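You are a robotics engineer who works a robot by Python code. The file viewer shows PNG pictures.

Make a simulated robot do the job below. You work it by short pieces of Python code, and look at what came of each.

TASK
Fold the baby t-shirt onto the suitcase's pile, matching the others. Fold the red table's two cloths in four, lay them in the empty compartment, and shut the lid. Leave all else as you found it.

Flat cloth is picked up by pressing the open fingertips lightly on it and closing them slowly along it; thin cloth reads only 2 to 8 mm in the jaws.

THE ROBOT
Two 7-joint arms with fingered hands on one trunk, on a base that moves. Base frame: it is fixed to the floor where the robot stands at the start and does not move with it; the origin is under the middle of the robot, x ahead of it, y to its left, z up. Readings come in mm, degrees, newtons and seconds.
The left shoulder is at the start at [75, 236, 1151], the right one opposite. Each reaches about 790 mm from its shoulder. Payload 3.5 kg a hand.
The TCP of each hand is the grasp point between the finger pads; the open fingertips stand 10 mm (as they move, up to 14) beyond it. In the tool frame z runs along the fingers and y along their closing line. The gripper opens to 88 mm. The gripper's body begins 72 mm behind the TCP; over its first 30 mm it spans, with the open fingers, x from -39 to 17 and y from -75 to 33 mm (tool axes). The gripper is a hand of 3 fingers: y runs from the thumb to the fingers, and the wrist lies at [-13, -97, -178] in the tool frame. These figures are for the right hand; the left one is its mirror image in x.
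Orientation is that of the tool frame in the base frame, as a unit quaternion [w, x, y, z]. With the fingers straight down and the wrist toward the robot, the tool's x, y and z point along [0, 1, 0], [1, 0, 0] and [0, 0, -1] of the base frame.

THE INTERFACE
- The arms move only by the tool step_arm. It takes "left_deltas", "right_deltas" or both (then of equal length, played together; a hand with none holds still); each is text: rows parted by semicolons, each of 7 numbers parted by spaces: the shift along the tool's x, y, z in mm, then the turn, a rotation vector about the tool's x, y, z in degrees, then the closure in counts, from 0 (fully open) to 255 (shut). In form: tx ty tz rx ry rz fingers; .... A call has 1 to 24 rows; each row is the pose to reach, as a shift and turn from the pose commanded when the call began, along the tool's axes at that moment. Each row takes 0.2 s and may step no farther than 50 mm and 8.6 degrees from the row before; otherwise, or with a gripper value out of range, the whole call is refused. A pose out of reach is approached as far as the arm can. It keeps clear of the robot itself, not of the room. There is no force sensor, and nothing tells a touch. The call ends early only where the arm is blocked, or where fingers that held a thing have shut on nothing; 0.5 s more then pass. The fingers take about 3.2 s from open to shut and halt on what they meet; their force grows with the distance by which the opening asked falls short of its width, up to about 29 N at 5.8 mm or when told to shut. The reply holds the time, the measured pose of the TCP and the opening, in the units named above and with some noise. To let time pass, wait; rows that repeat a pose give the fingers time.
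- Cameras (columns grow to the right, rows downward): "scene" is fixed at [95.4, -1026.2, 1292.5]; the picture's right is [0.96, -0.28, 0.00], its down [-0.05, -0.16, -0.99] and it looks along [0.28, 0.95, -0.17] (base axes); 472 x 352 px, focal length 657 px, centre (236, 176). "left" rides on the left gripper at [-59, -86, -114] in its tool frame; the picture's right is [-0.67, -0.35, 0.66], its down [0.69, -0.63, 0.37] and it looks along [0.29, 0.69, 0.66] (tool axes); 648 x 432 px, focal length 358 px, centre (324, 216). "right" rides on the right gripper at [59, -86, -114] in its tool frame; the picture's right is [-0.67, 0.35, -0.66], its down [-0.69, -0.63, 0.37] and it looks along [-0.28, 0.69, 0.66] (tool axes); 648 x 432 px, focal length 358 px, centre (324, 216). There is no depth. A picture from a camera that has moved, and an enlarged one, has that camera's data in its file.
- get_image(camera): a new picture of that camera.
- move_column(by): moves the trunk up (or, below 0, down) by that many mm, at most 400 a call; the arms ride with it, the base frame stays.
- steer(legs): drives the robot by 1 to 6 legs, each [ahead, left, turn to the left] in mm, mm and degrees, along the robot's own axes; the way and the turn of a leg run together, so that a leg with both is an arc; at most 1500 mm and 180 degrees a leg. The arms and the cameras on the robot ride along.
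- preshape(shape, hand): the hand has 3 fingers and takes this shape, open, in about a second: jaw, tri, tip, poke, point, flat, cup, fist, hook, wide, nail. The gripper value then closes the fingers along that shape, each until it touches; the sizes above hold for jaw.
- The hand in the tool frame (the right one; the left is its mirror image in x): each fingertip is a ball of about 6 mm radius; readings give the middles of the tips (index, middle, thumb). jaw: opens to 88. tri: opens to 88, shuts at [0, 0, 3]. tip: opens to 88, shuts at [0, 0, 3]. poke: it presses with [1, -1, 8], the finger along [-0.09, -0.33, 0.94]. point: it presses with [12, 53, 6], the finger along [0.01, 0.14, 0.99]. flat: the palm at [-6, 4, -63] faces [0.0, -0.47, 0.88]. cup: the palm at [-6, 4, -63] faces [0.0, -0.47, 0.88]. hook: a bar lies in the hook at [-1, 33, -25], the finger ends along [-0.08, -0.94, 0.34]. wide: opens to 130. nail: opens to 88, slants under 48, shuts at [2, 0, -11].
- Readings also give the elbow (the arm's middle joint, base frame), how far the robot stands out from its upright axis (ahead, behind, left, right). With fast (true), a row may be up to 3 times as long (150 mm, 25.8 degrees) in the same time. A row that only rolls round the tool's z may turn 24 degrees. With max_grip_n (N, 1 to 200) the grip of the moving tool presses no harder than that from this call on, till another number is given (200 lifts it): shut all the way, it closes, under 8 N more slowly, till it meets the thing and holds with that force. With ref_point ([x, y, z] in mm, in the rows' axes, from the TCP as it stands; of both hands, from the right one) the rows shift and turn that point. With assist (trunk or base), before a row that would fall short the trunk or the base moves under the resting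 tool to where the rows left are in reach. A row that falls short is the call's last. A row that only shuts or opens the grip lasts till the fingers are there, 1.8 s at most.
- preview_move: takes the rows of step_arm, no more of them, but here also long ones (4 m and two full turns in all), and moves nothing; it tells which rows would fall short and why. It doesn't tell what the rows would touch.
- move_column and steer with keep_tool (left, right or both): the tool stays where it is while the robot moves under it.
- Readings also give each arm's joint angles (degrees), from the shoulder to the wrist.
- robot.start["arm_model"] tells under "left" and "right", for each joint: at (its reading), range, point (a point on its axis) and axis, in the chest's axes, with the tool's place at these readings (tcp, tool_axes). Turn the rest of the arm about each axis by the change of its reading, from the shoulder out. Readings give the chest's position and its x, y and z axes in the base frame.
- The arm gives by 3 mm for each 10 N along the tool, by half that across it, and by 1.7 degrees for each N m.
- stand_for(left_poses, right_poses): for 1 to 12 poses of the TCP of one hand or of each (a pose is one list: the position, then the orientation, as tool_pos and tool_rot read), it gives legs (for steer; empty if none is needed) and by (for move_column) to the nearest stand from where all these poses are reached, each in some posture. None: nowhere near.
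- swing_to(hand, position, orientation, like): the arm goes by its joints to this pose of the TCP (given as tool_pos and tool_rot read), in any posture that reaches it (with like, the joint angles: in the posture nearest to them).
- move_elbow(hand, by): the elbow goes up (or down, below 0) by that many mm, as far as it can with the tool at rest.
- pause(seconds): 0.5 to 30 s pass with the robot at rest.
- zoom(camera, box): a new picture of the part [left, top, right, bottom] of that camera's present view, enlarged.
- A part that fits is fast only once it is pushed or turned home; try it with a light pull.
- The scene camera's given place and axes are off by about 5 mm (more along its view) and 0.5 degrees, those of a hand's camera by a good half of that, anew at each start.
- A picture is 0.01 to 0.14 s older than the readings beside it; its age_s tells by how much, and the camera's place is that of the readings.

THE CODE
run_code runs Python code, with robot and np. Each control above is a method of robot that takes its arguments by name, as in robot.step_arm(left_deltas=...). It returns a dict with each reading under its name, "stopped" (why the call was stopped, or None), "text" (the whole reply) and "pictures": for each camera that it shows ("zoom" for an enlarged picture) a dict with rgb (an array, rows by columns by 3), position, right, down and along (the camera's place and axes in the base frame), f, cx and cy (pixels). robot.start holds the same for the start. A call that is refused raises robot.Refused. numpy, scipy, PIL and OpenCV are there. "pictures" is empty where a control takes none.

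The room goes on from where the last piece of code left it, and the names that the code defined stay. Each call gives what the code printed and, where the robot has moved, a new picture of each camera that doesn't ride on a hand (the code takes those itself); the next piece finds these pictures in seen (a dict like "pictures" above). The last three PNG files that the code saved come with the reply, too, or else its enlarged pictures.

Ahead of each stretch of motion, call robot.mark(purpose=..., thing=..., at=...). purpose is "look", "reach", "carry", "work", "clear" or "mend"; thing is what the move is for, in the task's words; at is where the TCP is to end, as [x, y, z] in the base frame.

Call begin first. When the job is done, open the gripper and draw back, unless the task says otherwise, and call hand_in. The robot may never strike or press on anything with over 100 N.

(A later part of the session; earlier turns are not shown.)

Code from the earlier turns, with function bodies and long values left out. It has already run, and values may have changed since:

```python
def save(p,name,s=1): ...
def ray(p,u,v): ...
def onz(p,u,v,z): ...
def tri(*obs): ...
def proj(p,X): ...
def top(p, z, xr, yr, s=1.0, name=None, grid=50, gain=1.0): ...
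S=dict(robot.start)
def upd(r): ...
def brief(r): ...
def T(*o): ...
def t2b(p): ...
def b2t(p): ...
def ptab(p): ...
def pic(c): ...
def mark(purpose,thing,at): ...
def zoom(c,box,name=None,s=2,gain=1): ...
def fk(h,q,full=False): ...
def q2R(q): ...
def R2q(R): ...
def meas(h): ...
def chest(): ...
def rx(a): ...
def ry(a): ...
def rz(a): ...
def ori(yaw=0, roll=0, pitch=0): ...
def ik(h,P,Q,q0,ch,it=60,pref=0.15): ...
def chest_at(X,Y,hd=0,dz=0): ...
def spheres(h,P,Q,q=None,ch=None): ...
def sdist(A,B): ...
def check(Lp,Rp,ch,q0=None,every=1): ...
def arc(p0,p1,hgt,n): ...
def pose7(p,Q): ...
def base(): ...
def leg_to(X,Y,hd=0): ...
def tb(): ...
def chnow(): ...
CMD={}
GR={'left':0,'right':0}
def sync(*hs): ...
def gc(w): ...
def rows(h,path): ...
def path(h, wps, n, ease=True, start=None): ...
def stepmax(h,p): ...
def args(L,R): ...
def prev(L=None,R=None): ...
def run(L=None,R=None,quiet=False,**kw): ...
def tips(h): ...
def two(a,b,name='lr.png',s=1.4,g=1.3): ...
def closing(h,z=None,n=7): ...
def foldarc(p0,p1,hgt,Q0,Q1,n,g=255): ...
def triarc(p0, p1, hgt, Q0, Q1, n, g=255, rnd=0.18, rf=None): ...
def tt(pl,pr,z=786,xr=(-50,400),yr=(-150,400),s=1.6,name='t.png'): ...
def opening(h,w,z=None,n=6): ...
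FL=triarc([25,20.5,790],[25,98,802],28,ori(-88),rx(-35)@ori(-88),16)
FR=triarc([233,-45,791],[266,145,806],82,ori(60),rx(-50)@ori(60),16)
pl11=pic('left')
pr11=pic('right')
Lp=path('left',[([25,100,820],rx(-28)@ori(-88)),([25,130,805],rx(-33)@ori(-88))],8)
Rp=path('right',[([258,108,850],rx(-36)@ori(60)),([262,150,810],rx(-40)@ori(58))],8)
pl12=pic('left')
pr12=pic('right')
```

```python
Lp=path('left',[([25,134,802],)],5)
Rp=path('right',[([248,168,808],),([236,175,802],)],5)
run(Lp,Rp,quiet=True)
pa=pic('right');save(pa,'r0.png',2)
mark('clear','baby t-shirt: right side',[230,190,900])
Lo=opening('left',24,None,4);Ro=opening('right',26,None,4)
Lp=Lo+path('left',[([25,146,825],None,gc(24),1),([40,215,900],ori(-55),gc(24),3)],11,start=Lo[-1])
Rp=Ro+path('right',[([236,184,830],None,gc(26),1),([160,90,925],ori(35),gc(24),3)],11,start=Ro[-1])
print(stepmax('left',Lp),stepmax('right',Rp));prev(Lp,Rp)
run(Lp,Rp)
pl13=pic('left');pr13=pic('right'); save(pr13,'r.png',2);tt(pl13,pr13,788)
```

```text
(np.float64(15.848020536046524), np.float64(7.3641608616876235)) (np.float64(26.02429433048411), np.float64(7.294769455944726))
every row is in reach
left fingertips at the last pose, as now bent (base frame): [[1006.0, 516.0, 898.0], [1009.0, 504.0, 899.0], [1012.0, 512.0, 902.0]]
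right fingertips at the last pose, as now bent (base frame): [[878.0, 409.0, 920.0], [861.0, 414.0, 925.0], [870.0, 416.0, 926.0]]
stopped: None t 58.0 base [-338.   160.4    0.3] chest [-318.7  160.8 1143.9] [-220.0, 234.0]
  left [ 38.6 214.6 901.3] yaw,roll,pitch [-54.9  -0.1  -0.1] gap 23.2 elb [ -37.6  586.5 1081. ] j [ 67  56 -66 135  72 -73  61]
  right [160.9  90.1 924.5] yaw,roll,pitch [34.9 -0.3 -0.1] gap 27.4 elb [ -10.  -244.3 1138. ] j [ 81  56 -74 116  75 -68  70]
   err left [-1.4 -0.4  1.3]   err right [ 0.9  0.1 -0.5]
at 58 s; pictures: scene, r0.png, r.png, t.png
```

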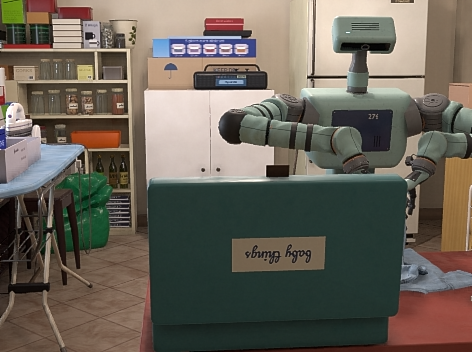

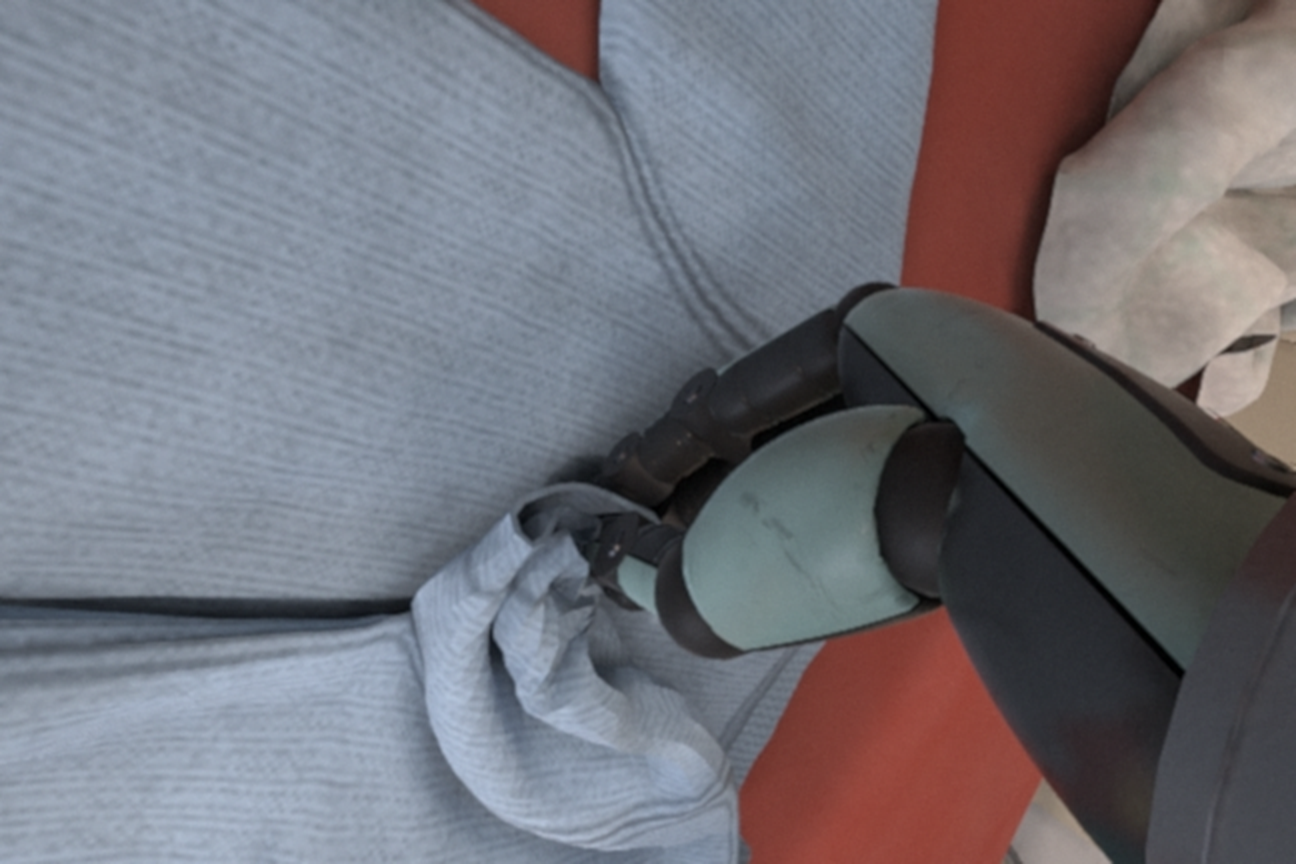

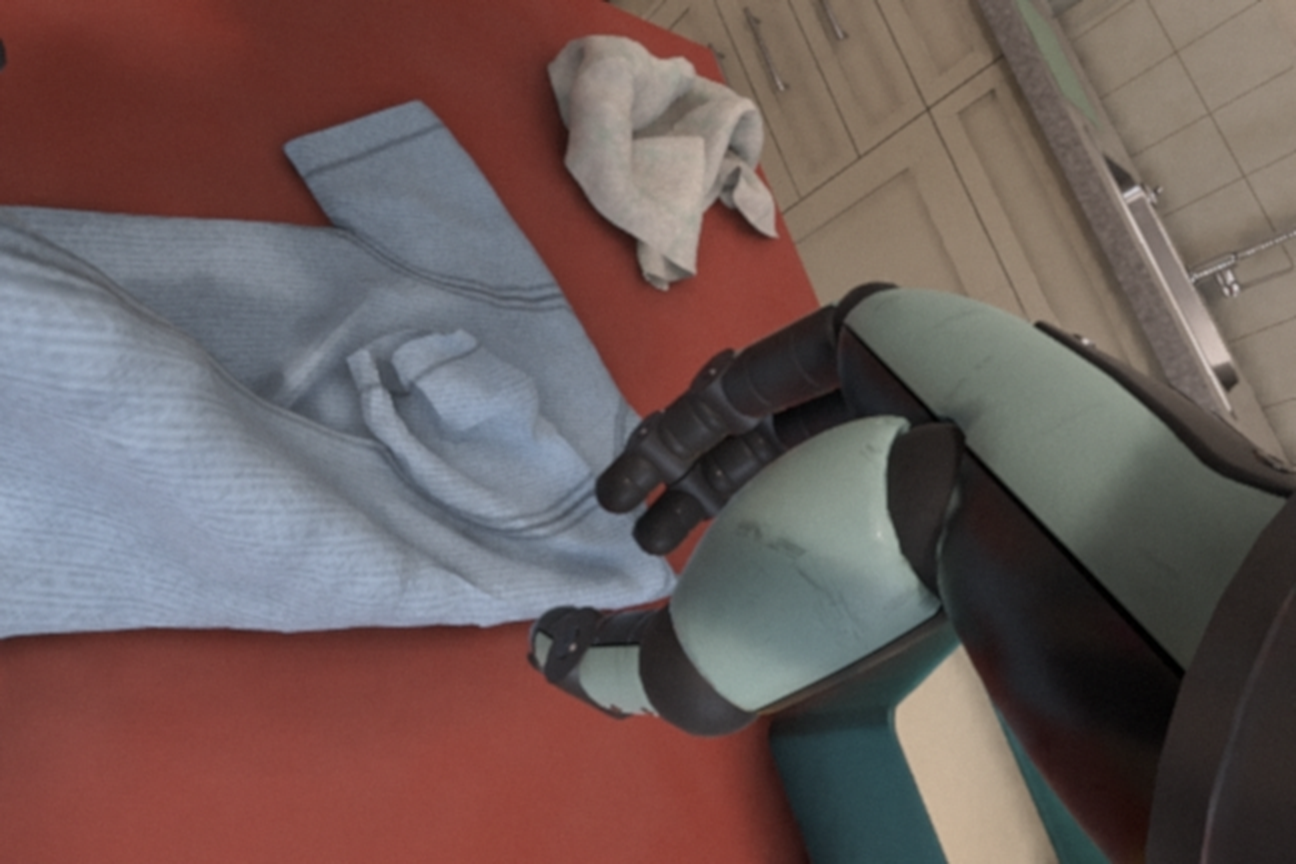

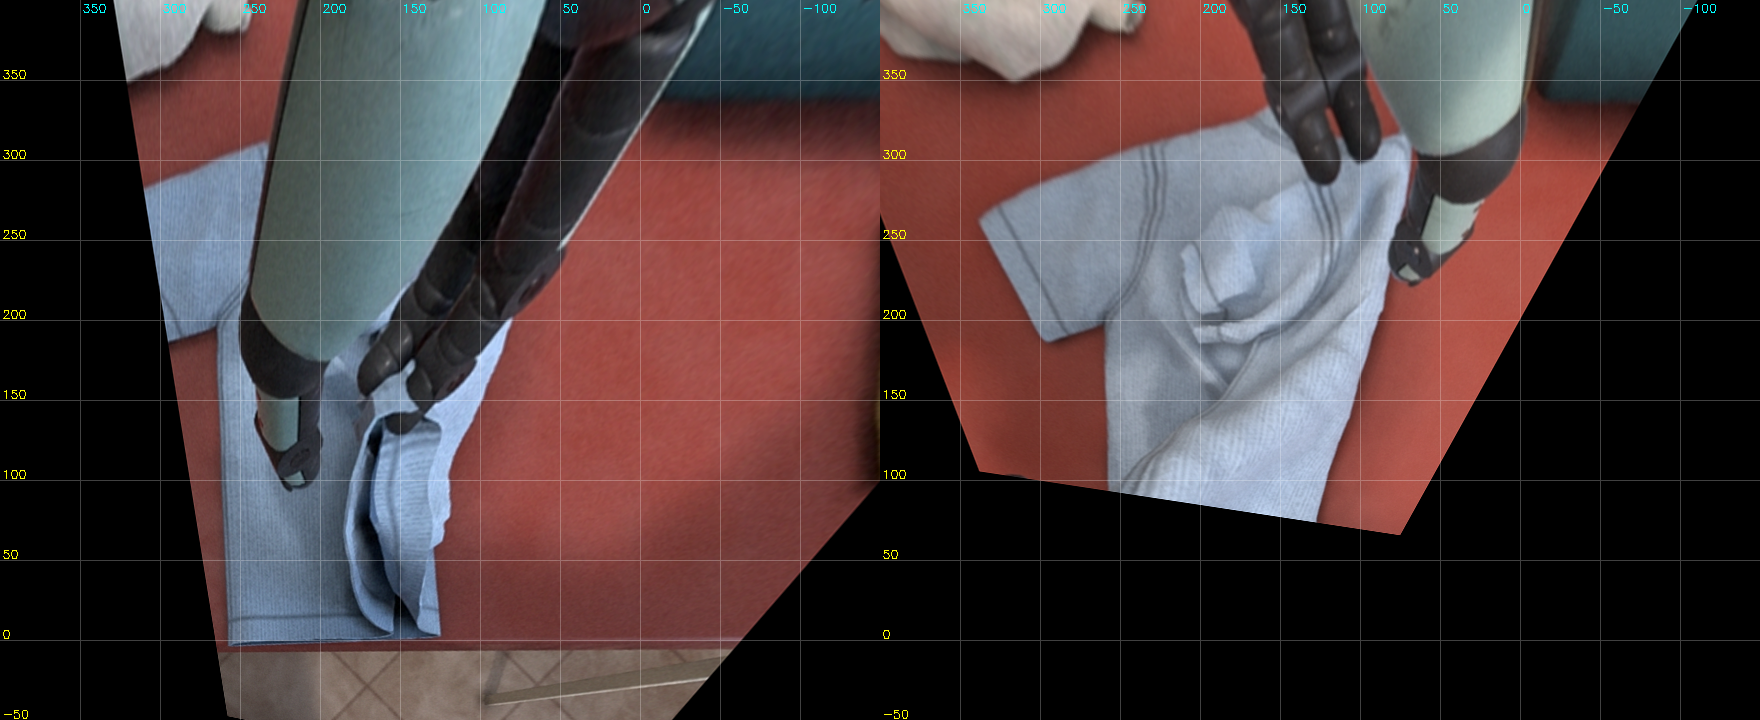

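```python
save(pl13,'l0.png',2)
zl=zoom('left',[260,190,470,330],'l.png',gain=1.6)
print(S['left_fingertips'],tips('left'))
```

```text
[[-5.1, 18.0, 2.7], [10.0, 18.2, 3.0], [-0.4, -18.1, 2.4]] [[ 44.8 196.9 898.6]
 [ 57.3 205.4 898.3]
 [ 27.9 229.1 898.9]]
at 58 s; pictures: l0.png, l.png
```

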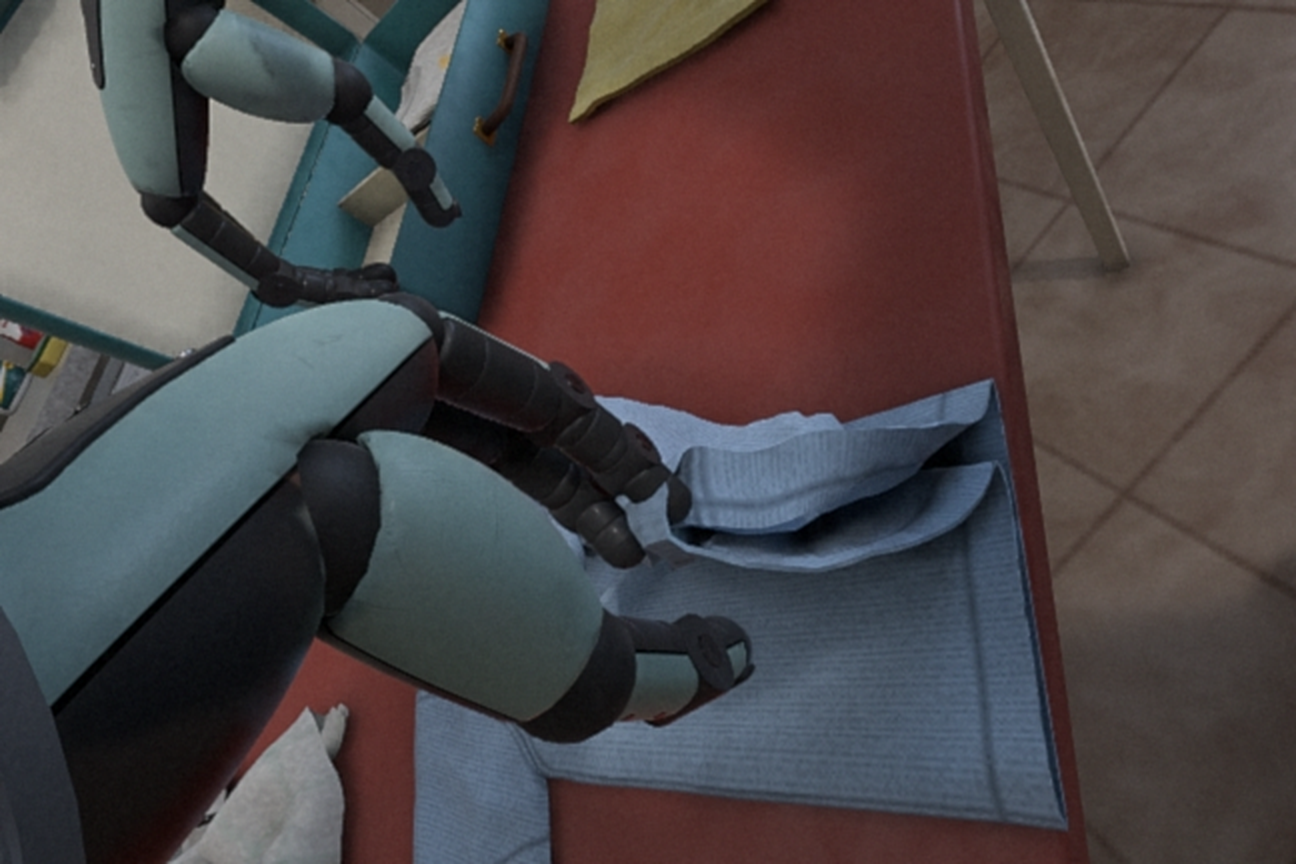

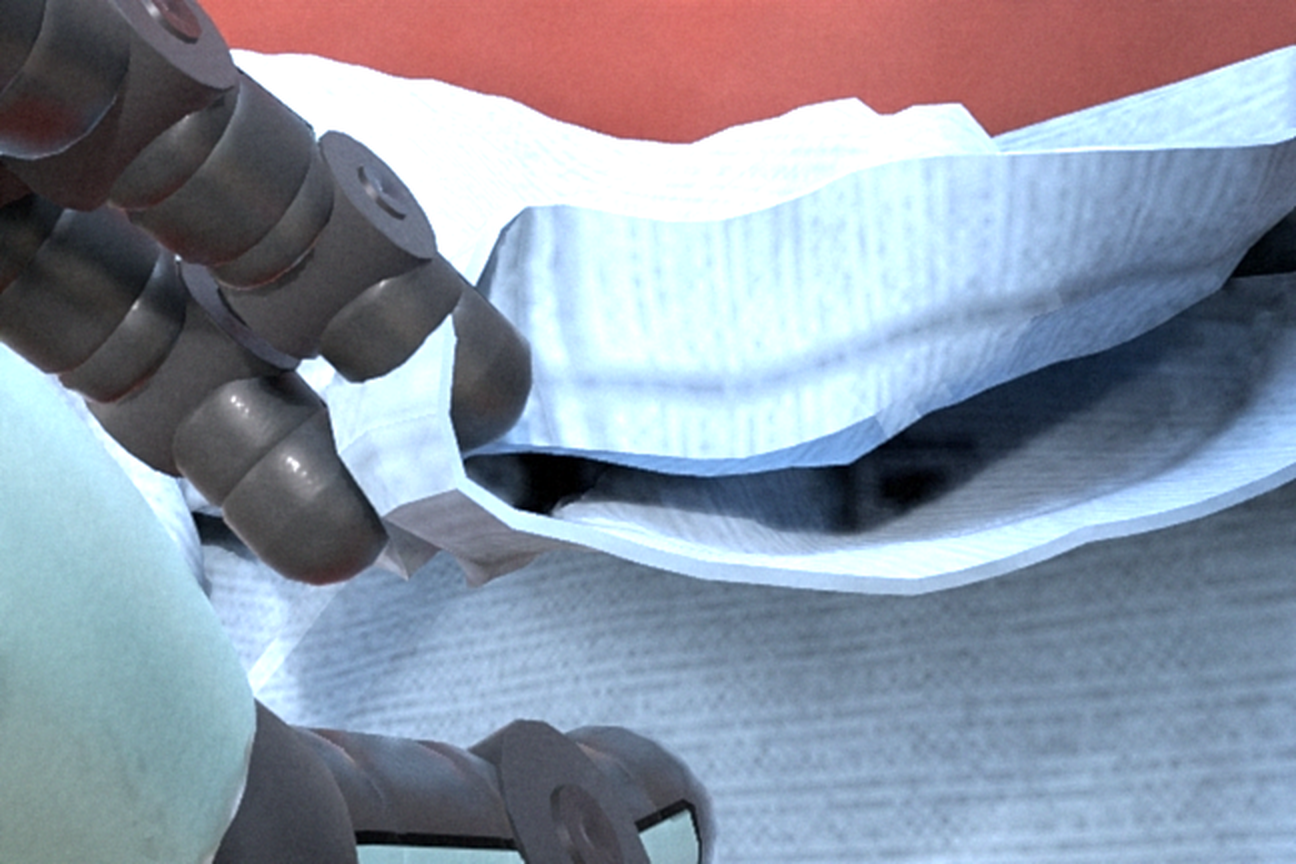

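```python
def hd(L,R):
    n=max(len(L),len(R));L=list(L)+[L[-1]]*(n-len(L));R=list(R)+[R[-1]]*(n-len(R))
    return round(min(sdist(spheres('left',*l[:2]),spheres('right',*r[:2])) for l,r in zip(L,R)))
mark('mend','baby t-shirt: roll the right fold back to its line',[243,72,795])
Lp=path('left',[([35,158,905],ori(-75))],8)
Rp=path('right',[([235,118,830],ori(0),gc(58),2),([243,120,795],ori(-5),gc(60),1)],8)
print(stepmax('left',Lp),stepmax('right',Rp),hd(Lp,Rp))
run(Lp,Rp)
pa=pic('right');save(pa,'r0.png',2)
Lp=path('left',[([29,88,846],ori(-88))],8)
Rp=path('right',[([245,72,795],)],8)
print(stepmax('left',Lp),stepmax('right',Rp),hd(Lp,Rp))
run(Lp,Rp)
pl14=pic('left');pr14=pic('right'); save(pr14,'r.png',2);tt(pl14,pr14,788)
```

```text
(np.float64(9.275370425328813), np.float64(3.229758878008002)) (np.float64(29.412257062920148), np.float64(8.478117054770982)) 22
stopped: None t 60.1 base [-338.   160.4    0.3] chest [-318.6  161.1 1144. ] [-220.0, 234.0]
  left [ 33.5 158.3 906.6] yaw,roll,pitch [-75.   -0.2  -0. ] gap 23.2 elb [  -6.5  541.5 1081. ] j [ 73  47 -68 125  83 -67  37]
  right [243.2 119.5 794.3] yaw,roll,pitch [-5.  -0.2  0.3] gap 60.8 elb [  17.5 -133.1 1048. ] j [ 74  30 -78  83  58 -83 109]
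   err left [-1.5  0.3  1.6]   err right [ 0.2 -0.5 -0.7]
(np.float64(14.815583777358476), np.float64(2.0993432707051958)) (np.float64(7.758147053653493), np.float64(0.0)) 29
stopped: None t 63.6 base [-338.   160.4    0.3] chest [-318.3  160.5 1143.5] [-220.0, 234.0]
  left [ 27.5  88.6 847.8] yaw,roll,pitch [-87.9  -0.2  -0.1] gap 23.2 elb [   9.1  471.2 1039. ] j [ 71  32 -73 110  83 -62  20]
  right [244.9  71.2 794.3] yaw,roll,pitch [-5.  -0.1  0.2] gap 59.7 elb [   9.  -173.4 1055. ] j [ 73  38 -79  88  57 -80 107]
   err left [-1.5  0.6  1.8]   err right [-0.1 -0.8 -0.7]
at 64 s; pictures: scene, r0.png, r.png, t.png
```

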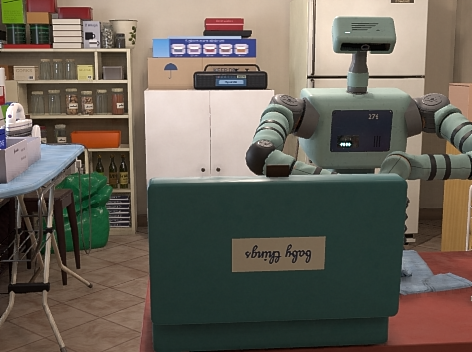

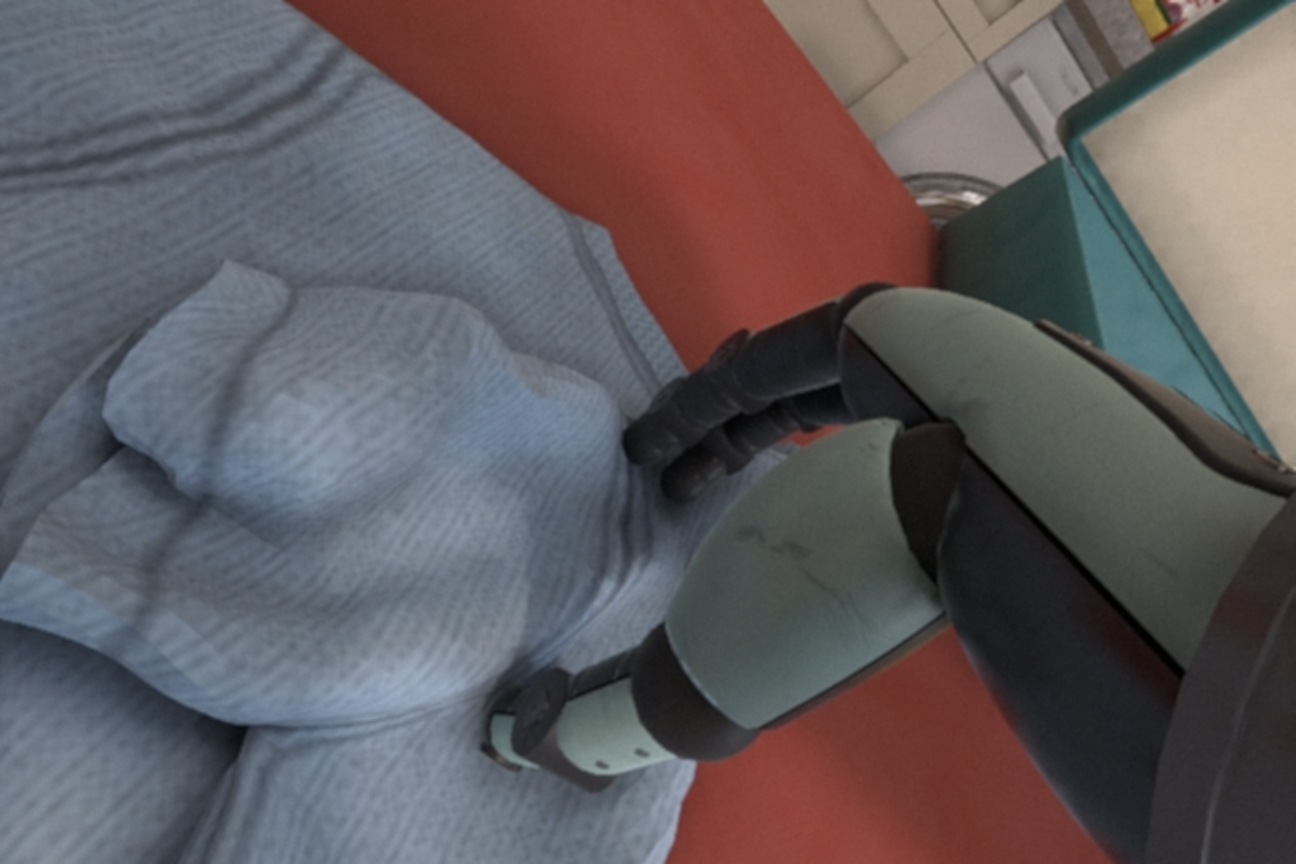

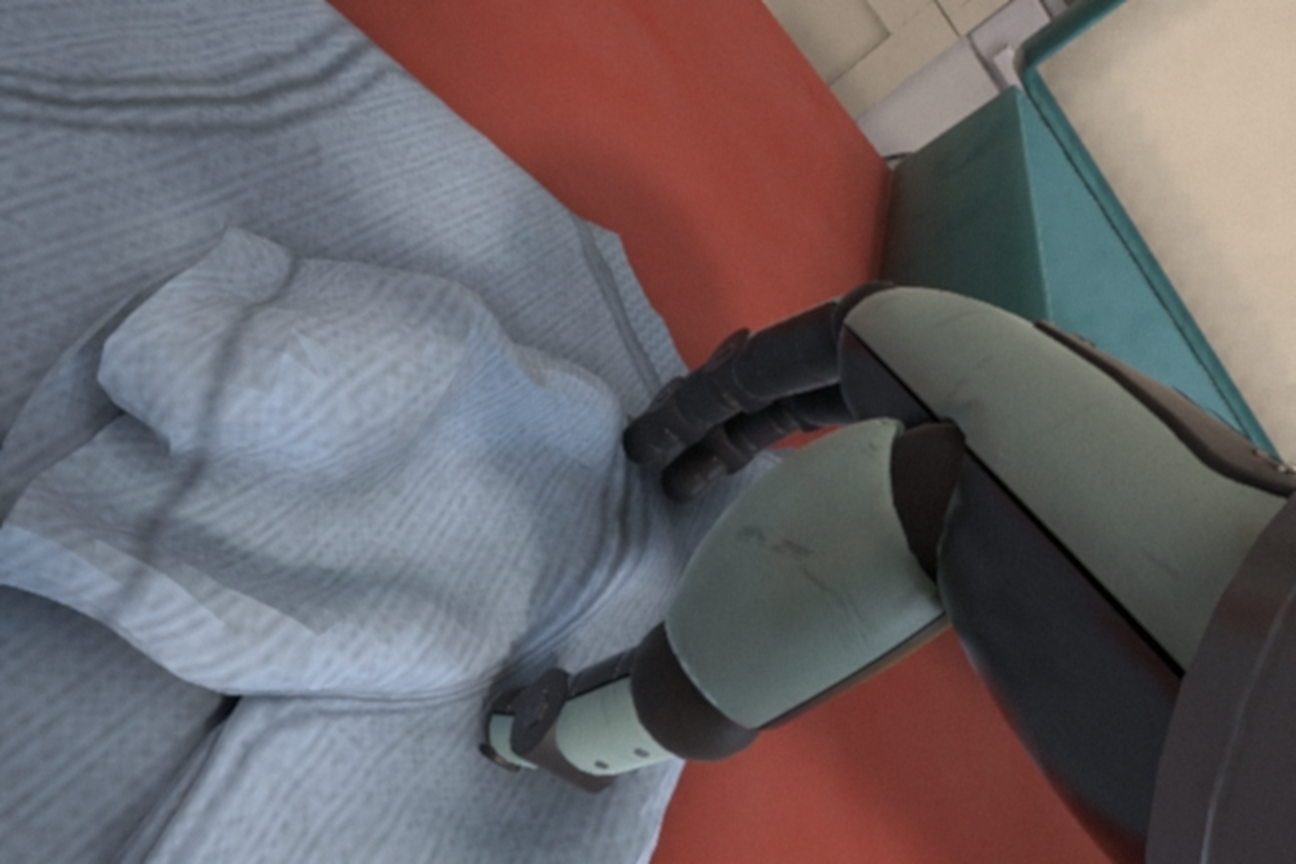

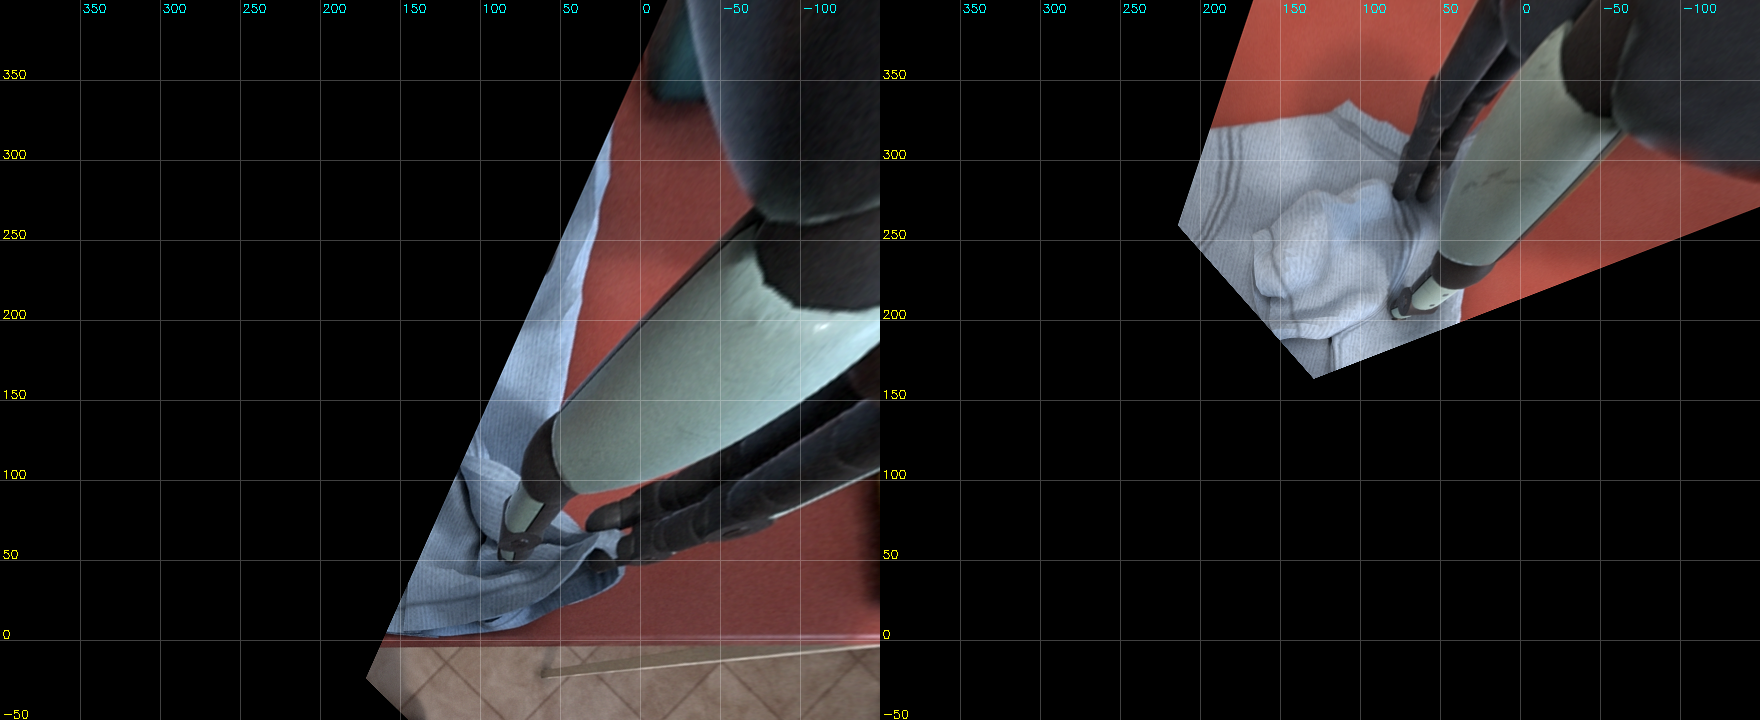

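```python
mark('mend','baby t-shirt: free the hem from the finger',[27,164,830])
Lp=path('left',[([27,112,825],),([27,131,802],)],6)
run(Lp,None,quiet=True)
pa=pic('left');save(pa,'l0.png',2)
Lp=[(np.array([27,131+32*f,802+2*f]),ori(-88),gc(24)*(1-f)) for f in np.linspace(0,1,13)[1:]]
Lp+=path('left',[([27,160,828],)],5,start=Lp[-1])
run(Lp,None)
pl15=pic('left');save(pl15,'l.png',2);print(tips('left'))
```

```text
stopped: None t 70.9 base [-338.   160.4    0.3] chest [-318.4  160.8 1143.5] [-220.0, 234.0]
  left [ 25.9 160.3 829.8] yaw,roll,pitch [-87.9  -0.2  -0.1] gap 85.9 elb [ -19.1  538.1 1040. ] j [ 65  44 -73 117  84 -58  12]
  right [244.8  71.4 794.3] yaw,roll,pitch [-5.  -0.1  0.2] gap 36.5 elb [   9.  -173.4 1055. ] j [ 73  38 -79  88  57 -80 107]
   err left [-1.1  0.3  1.8]   err right [-0.2 -0.6 -0.7]
[[ 23.2 111.3 828.3]
 [ 38.1 110.5 826.7]
 [ 23.5 209.5 828.9]]
at 71 s; pictures: scene, l0.png, l.png
```

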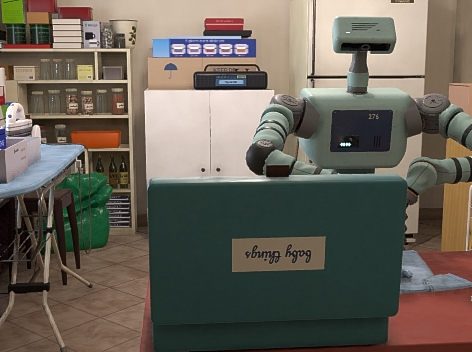

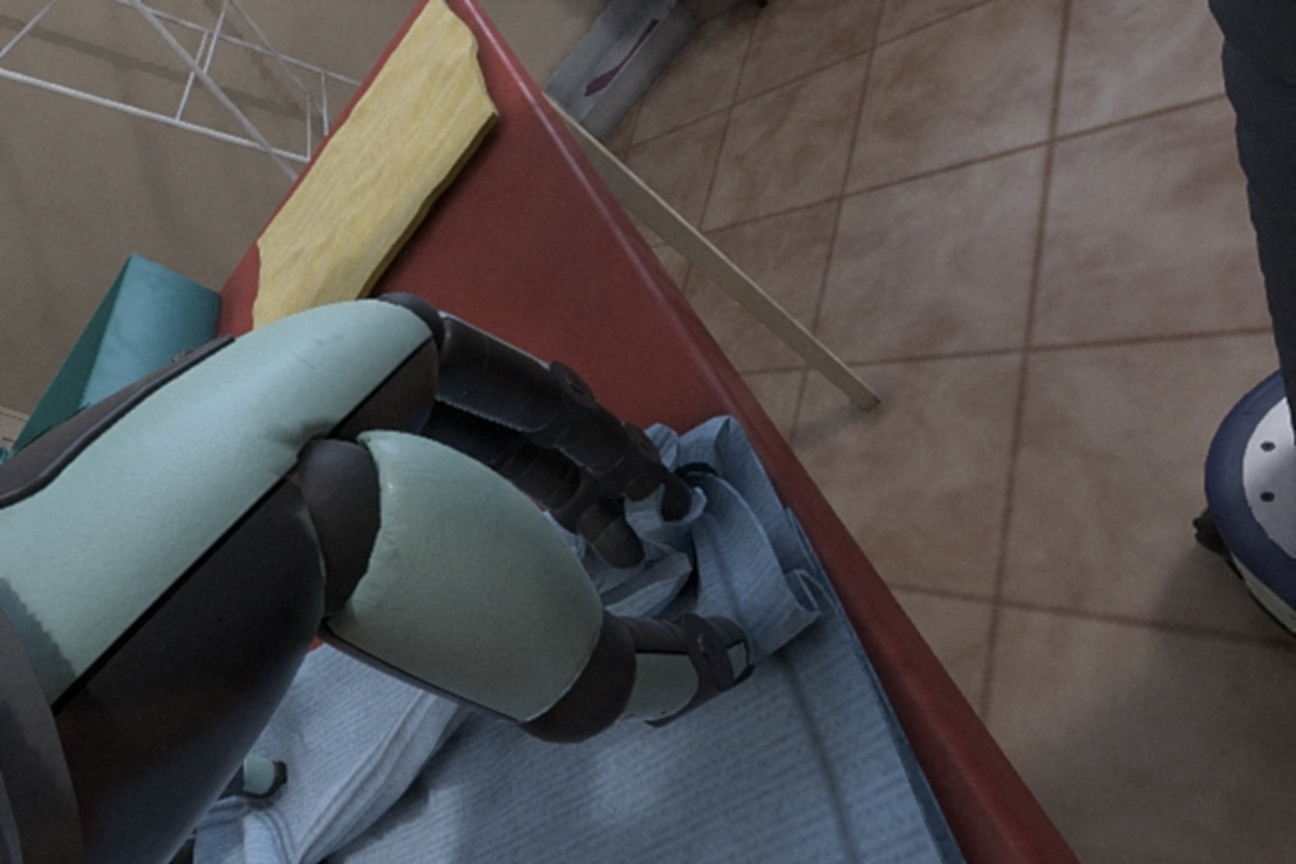

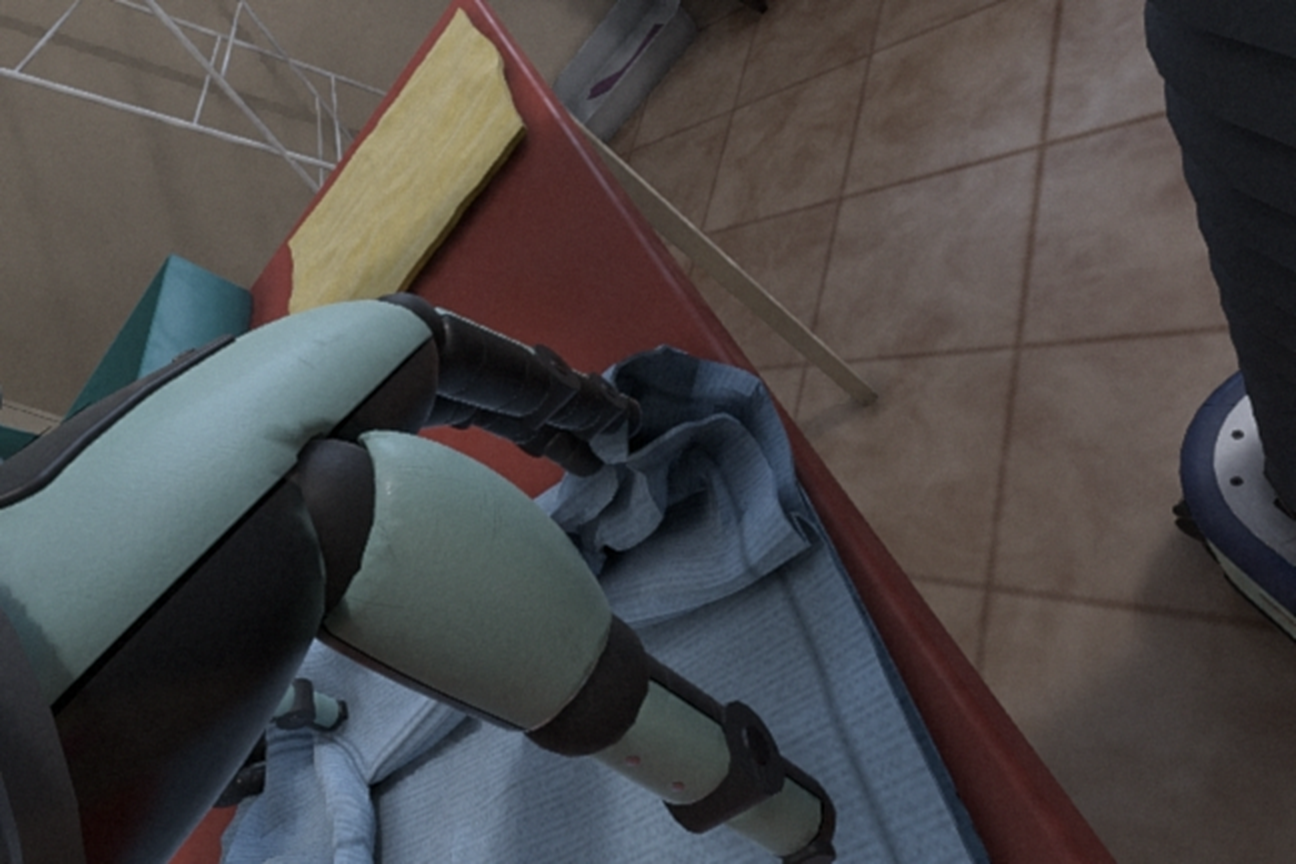

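```python
zl=zoom('left',[250,150,430,330],'l.png',gain=1.9)
pr15=pic('right');save(pr15,'r.png',2);tt(pl15,pr15,788)
print(S['right_fingertips'],GR)
```

```text
[[4.8, 25.9, 3.1], [-8.4, 23.2, 3.3], [0.0, -23.7, 2.5]] {'left': np.float64(0.0), 'right': np.float64(81.13636363636365)}
at 71 s; pictures: l.png, r.png, t.png
```

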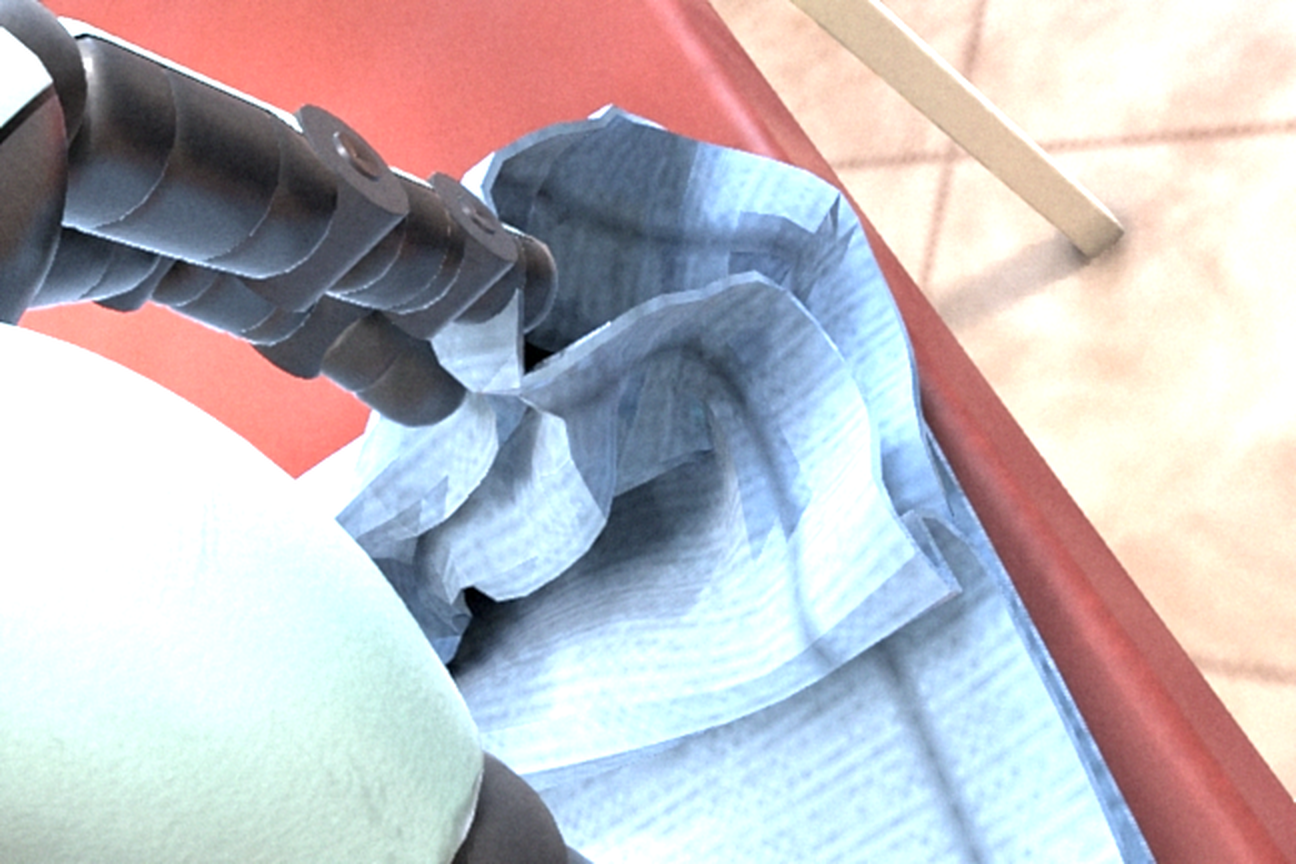

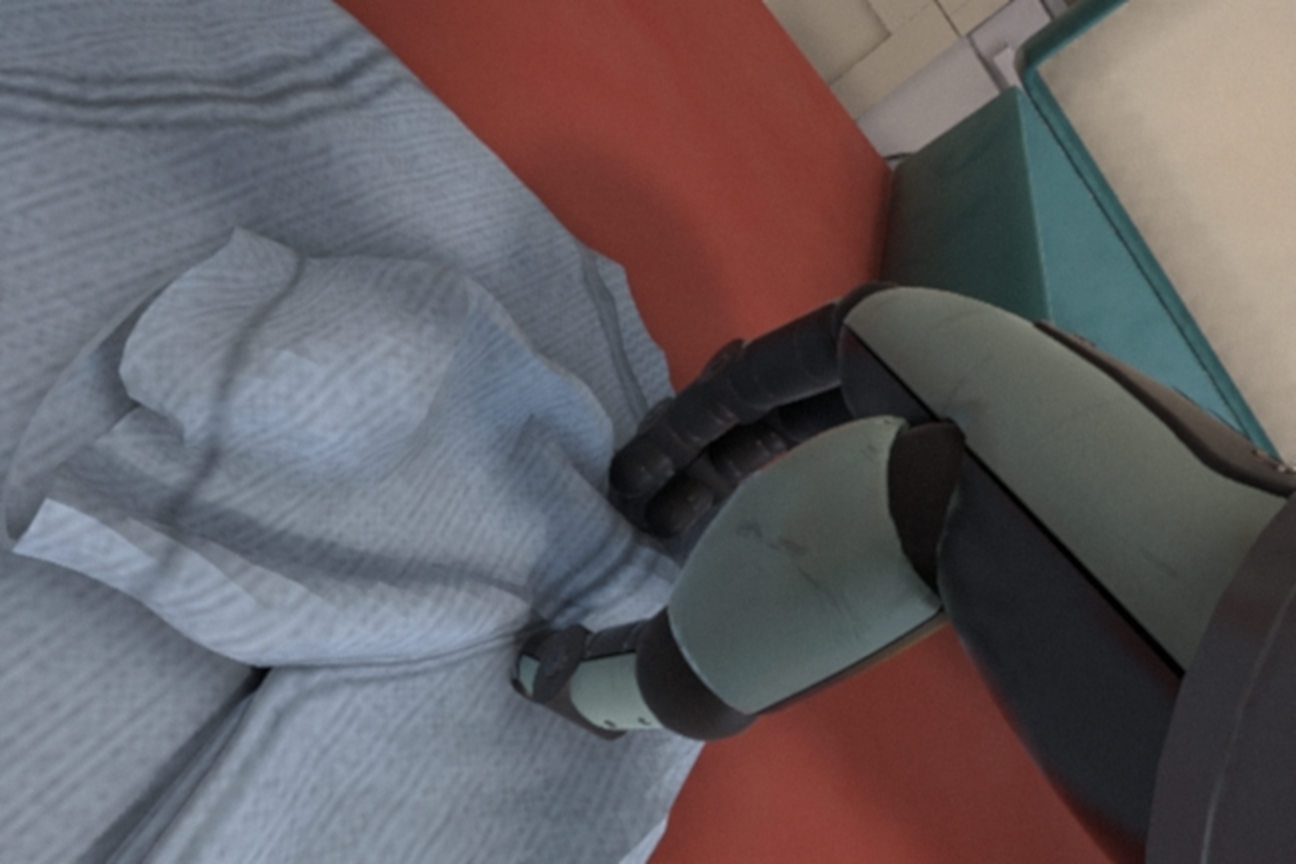

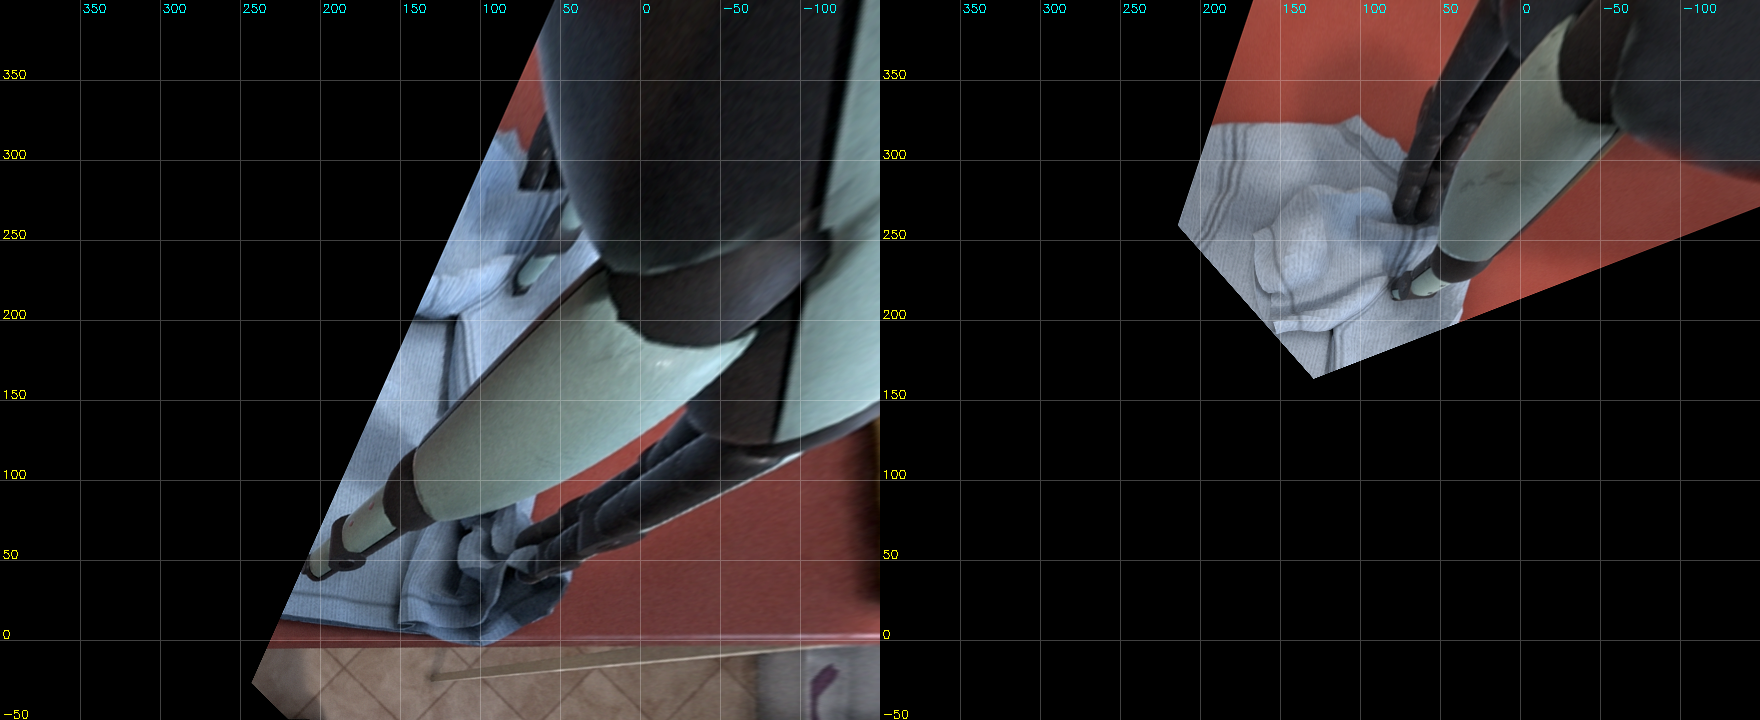

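```python
def hold(h,n=1): return [(*CMD[h],GR[h])]*n
_run=run
def run(L=None,R=None,quiet=False,both=True,**kw):
    if both:
        if not L: L=hold('left',len(R))
        if not R: R=hold('right',len(L))
    return _run(L,R,quiet,**kw)
mark('mend','baby t-shirt: grip the right cuff anew',[235,110,870])
Rp=[(*CMD['right'],g) for g in np.linspace(gc(36),gc(58),5)[1:]]
Rp+=path('right',[([245,73,825],None,gc(62),1),([225,105,880],ori(5),gc(80),2)],7,start=Rp[-1])
print(hd(hold('left'),Rp))
run(None,Rp,quiet=True)
r=upd(robot.preshape(shape='tip',hand='right'));GR['right']=0;tb();print(S['right_fingertips'])
pl16=pic('left');pr16=pic('right'); save(pl16,'l.png',2);save(pr16,'r.png',2);tt(pl16,pr16,790)
```

```text
46
stopped: None t 75.6 base [-338.   160.4    0.3] chest [-318.3  160.8 1143.4] [-220.0, 234.0]
  left [ 25.8 160.4 829.5] yaw,roll,pitch [-87.9  -0.2  -0.1] gap 85.9 elb [ -19.1  538.1 1039. ] j [ 65  44 -73 117  84 -58  12]
  right [225.4 104.5 879.3] yaw,roll,pitch [ 4.8 -0.1 -0.2] gap 82.1 elb [  19.3 -179.6 1102. ] j [ 81  42 -76  98  68 -85 102]
[[0.2, 48.9, 2.4], [-7.3, -3.0, -38.1], [1.5, -49.8, 0.4]]
at 76 s; pictures: scene, l.png, r.png, t.png
```

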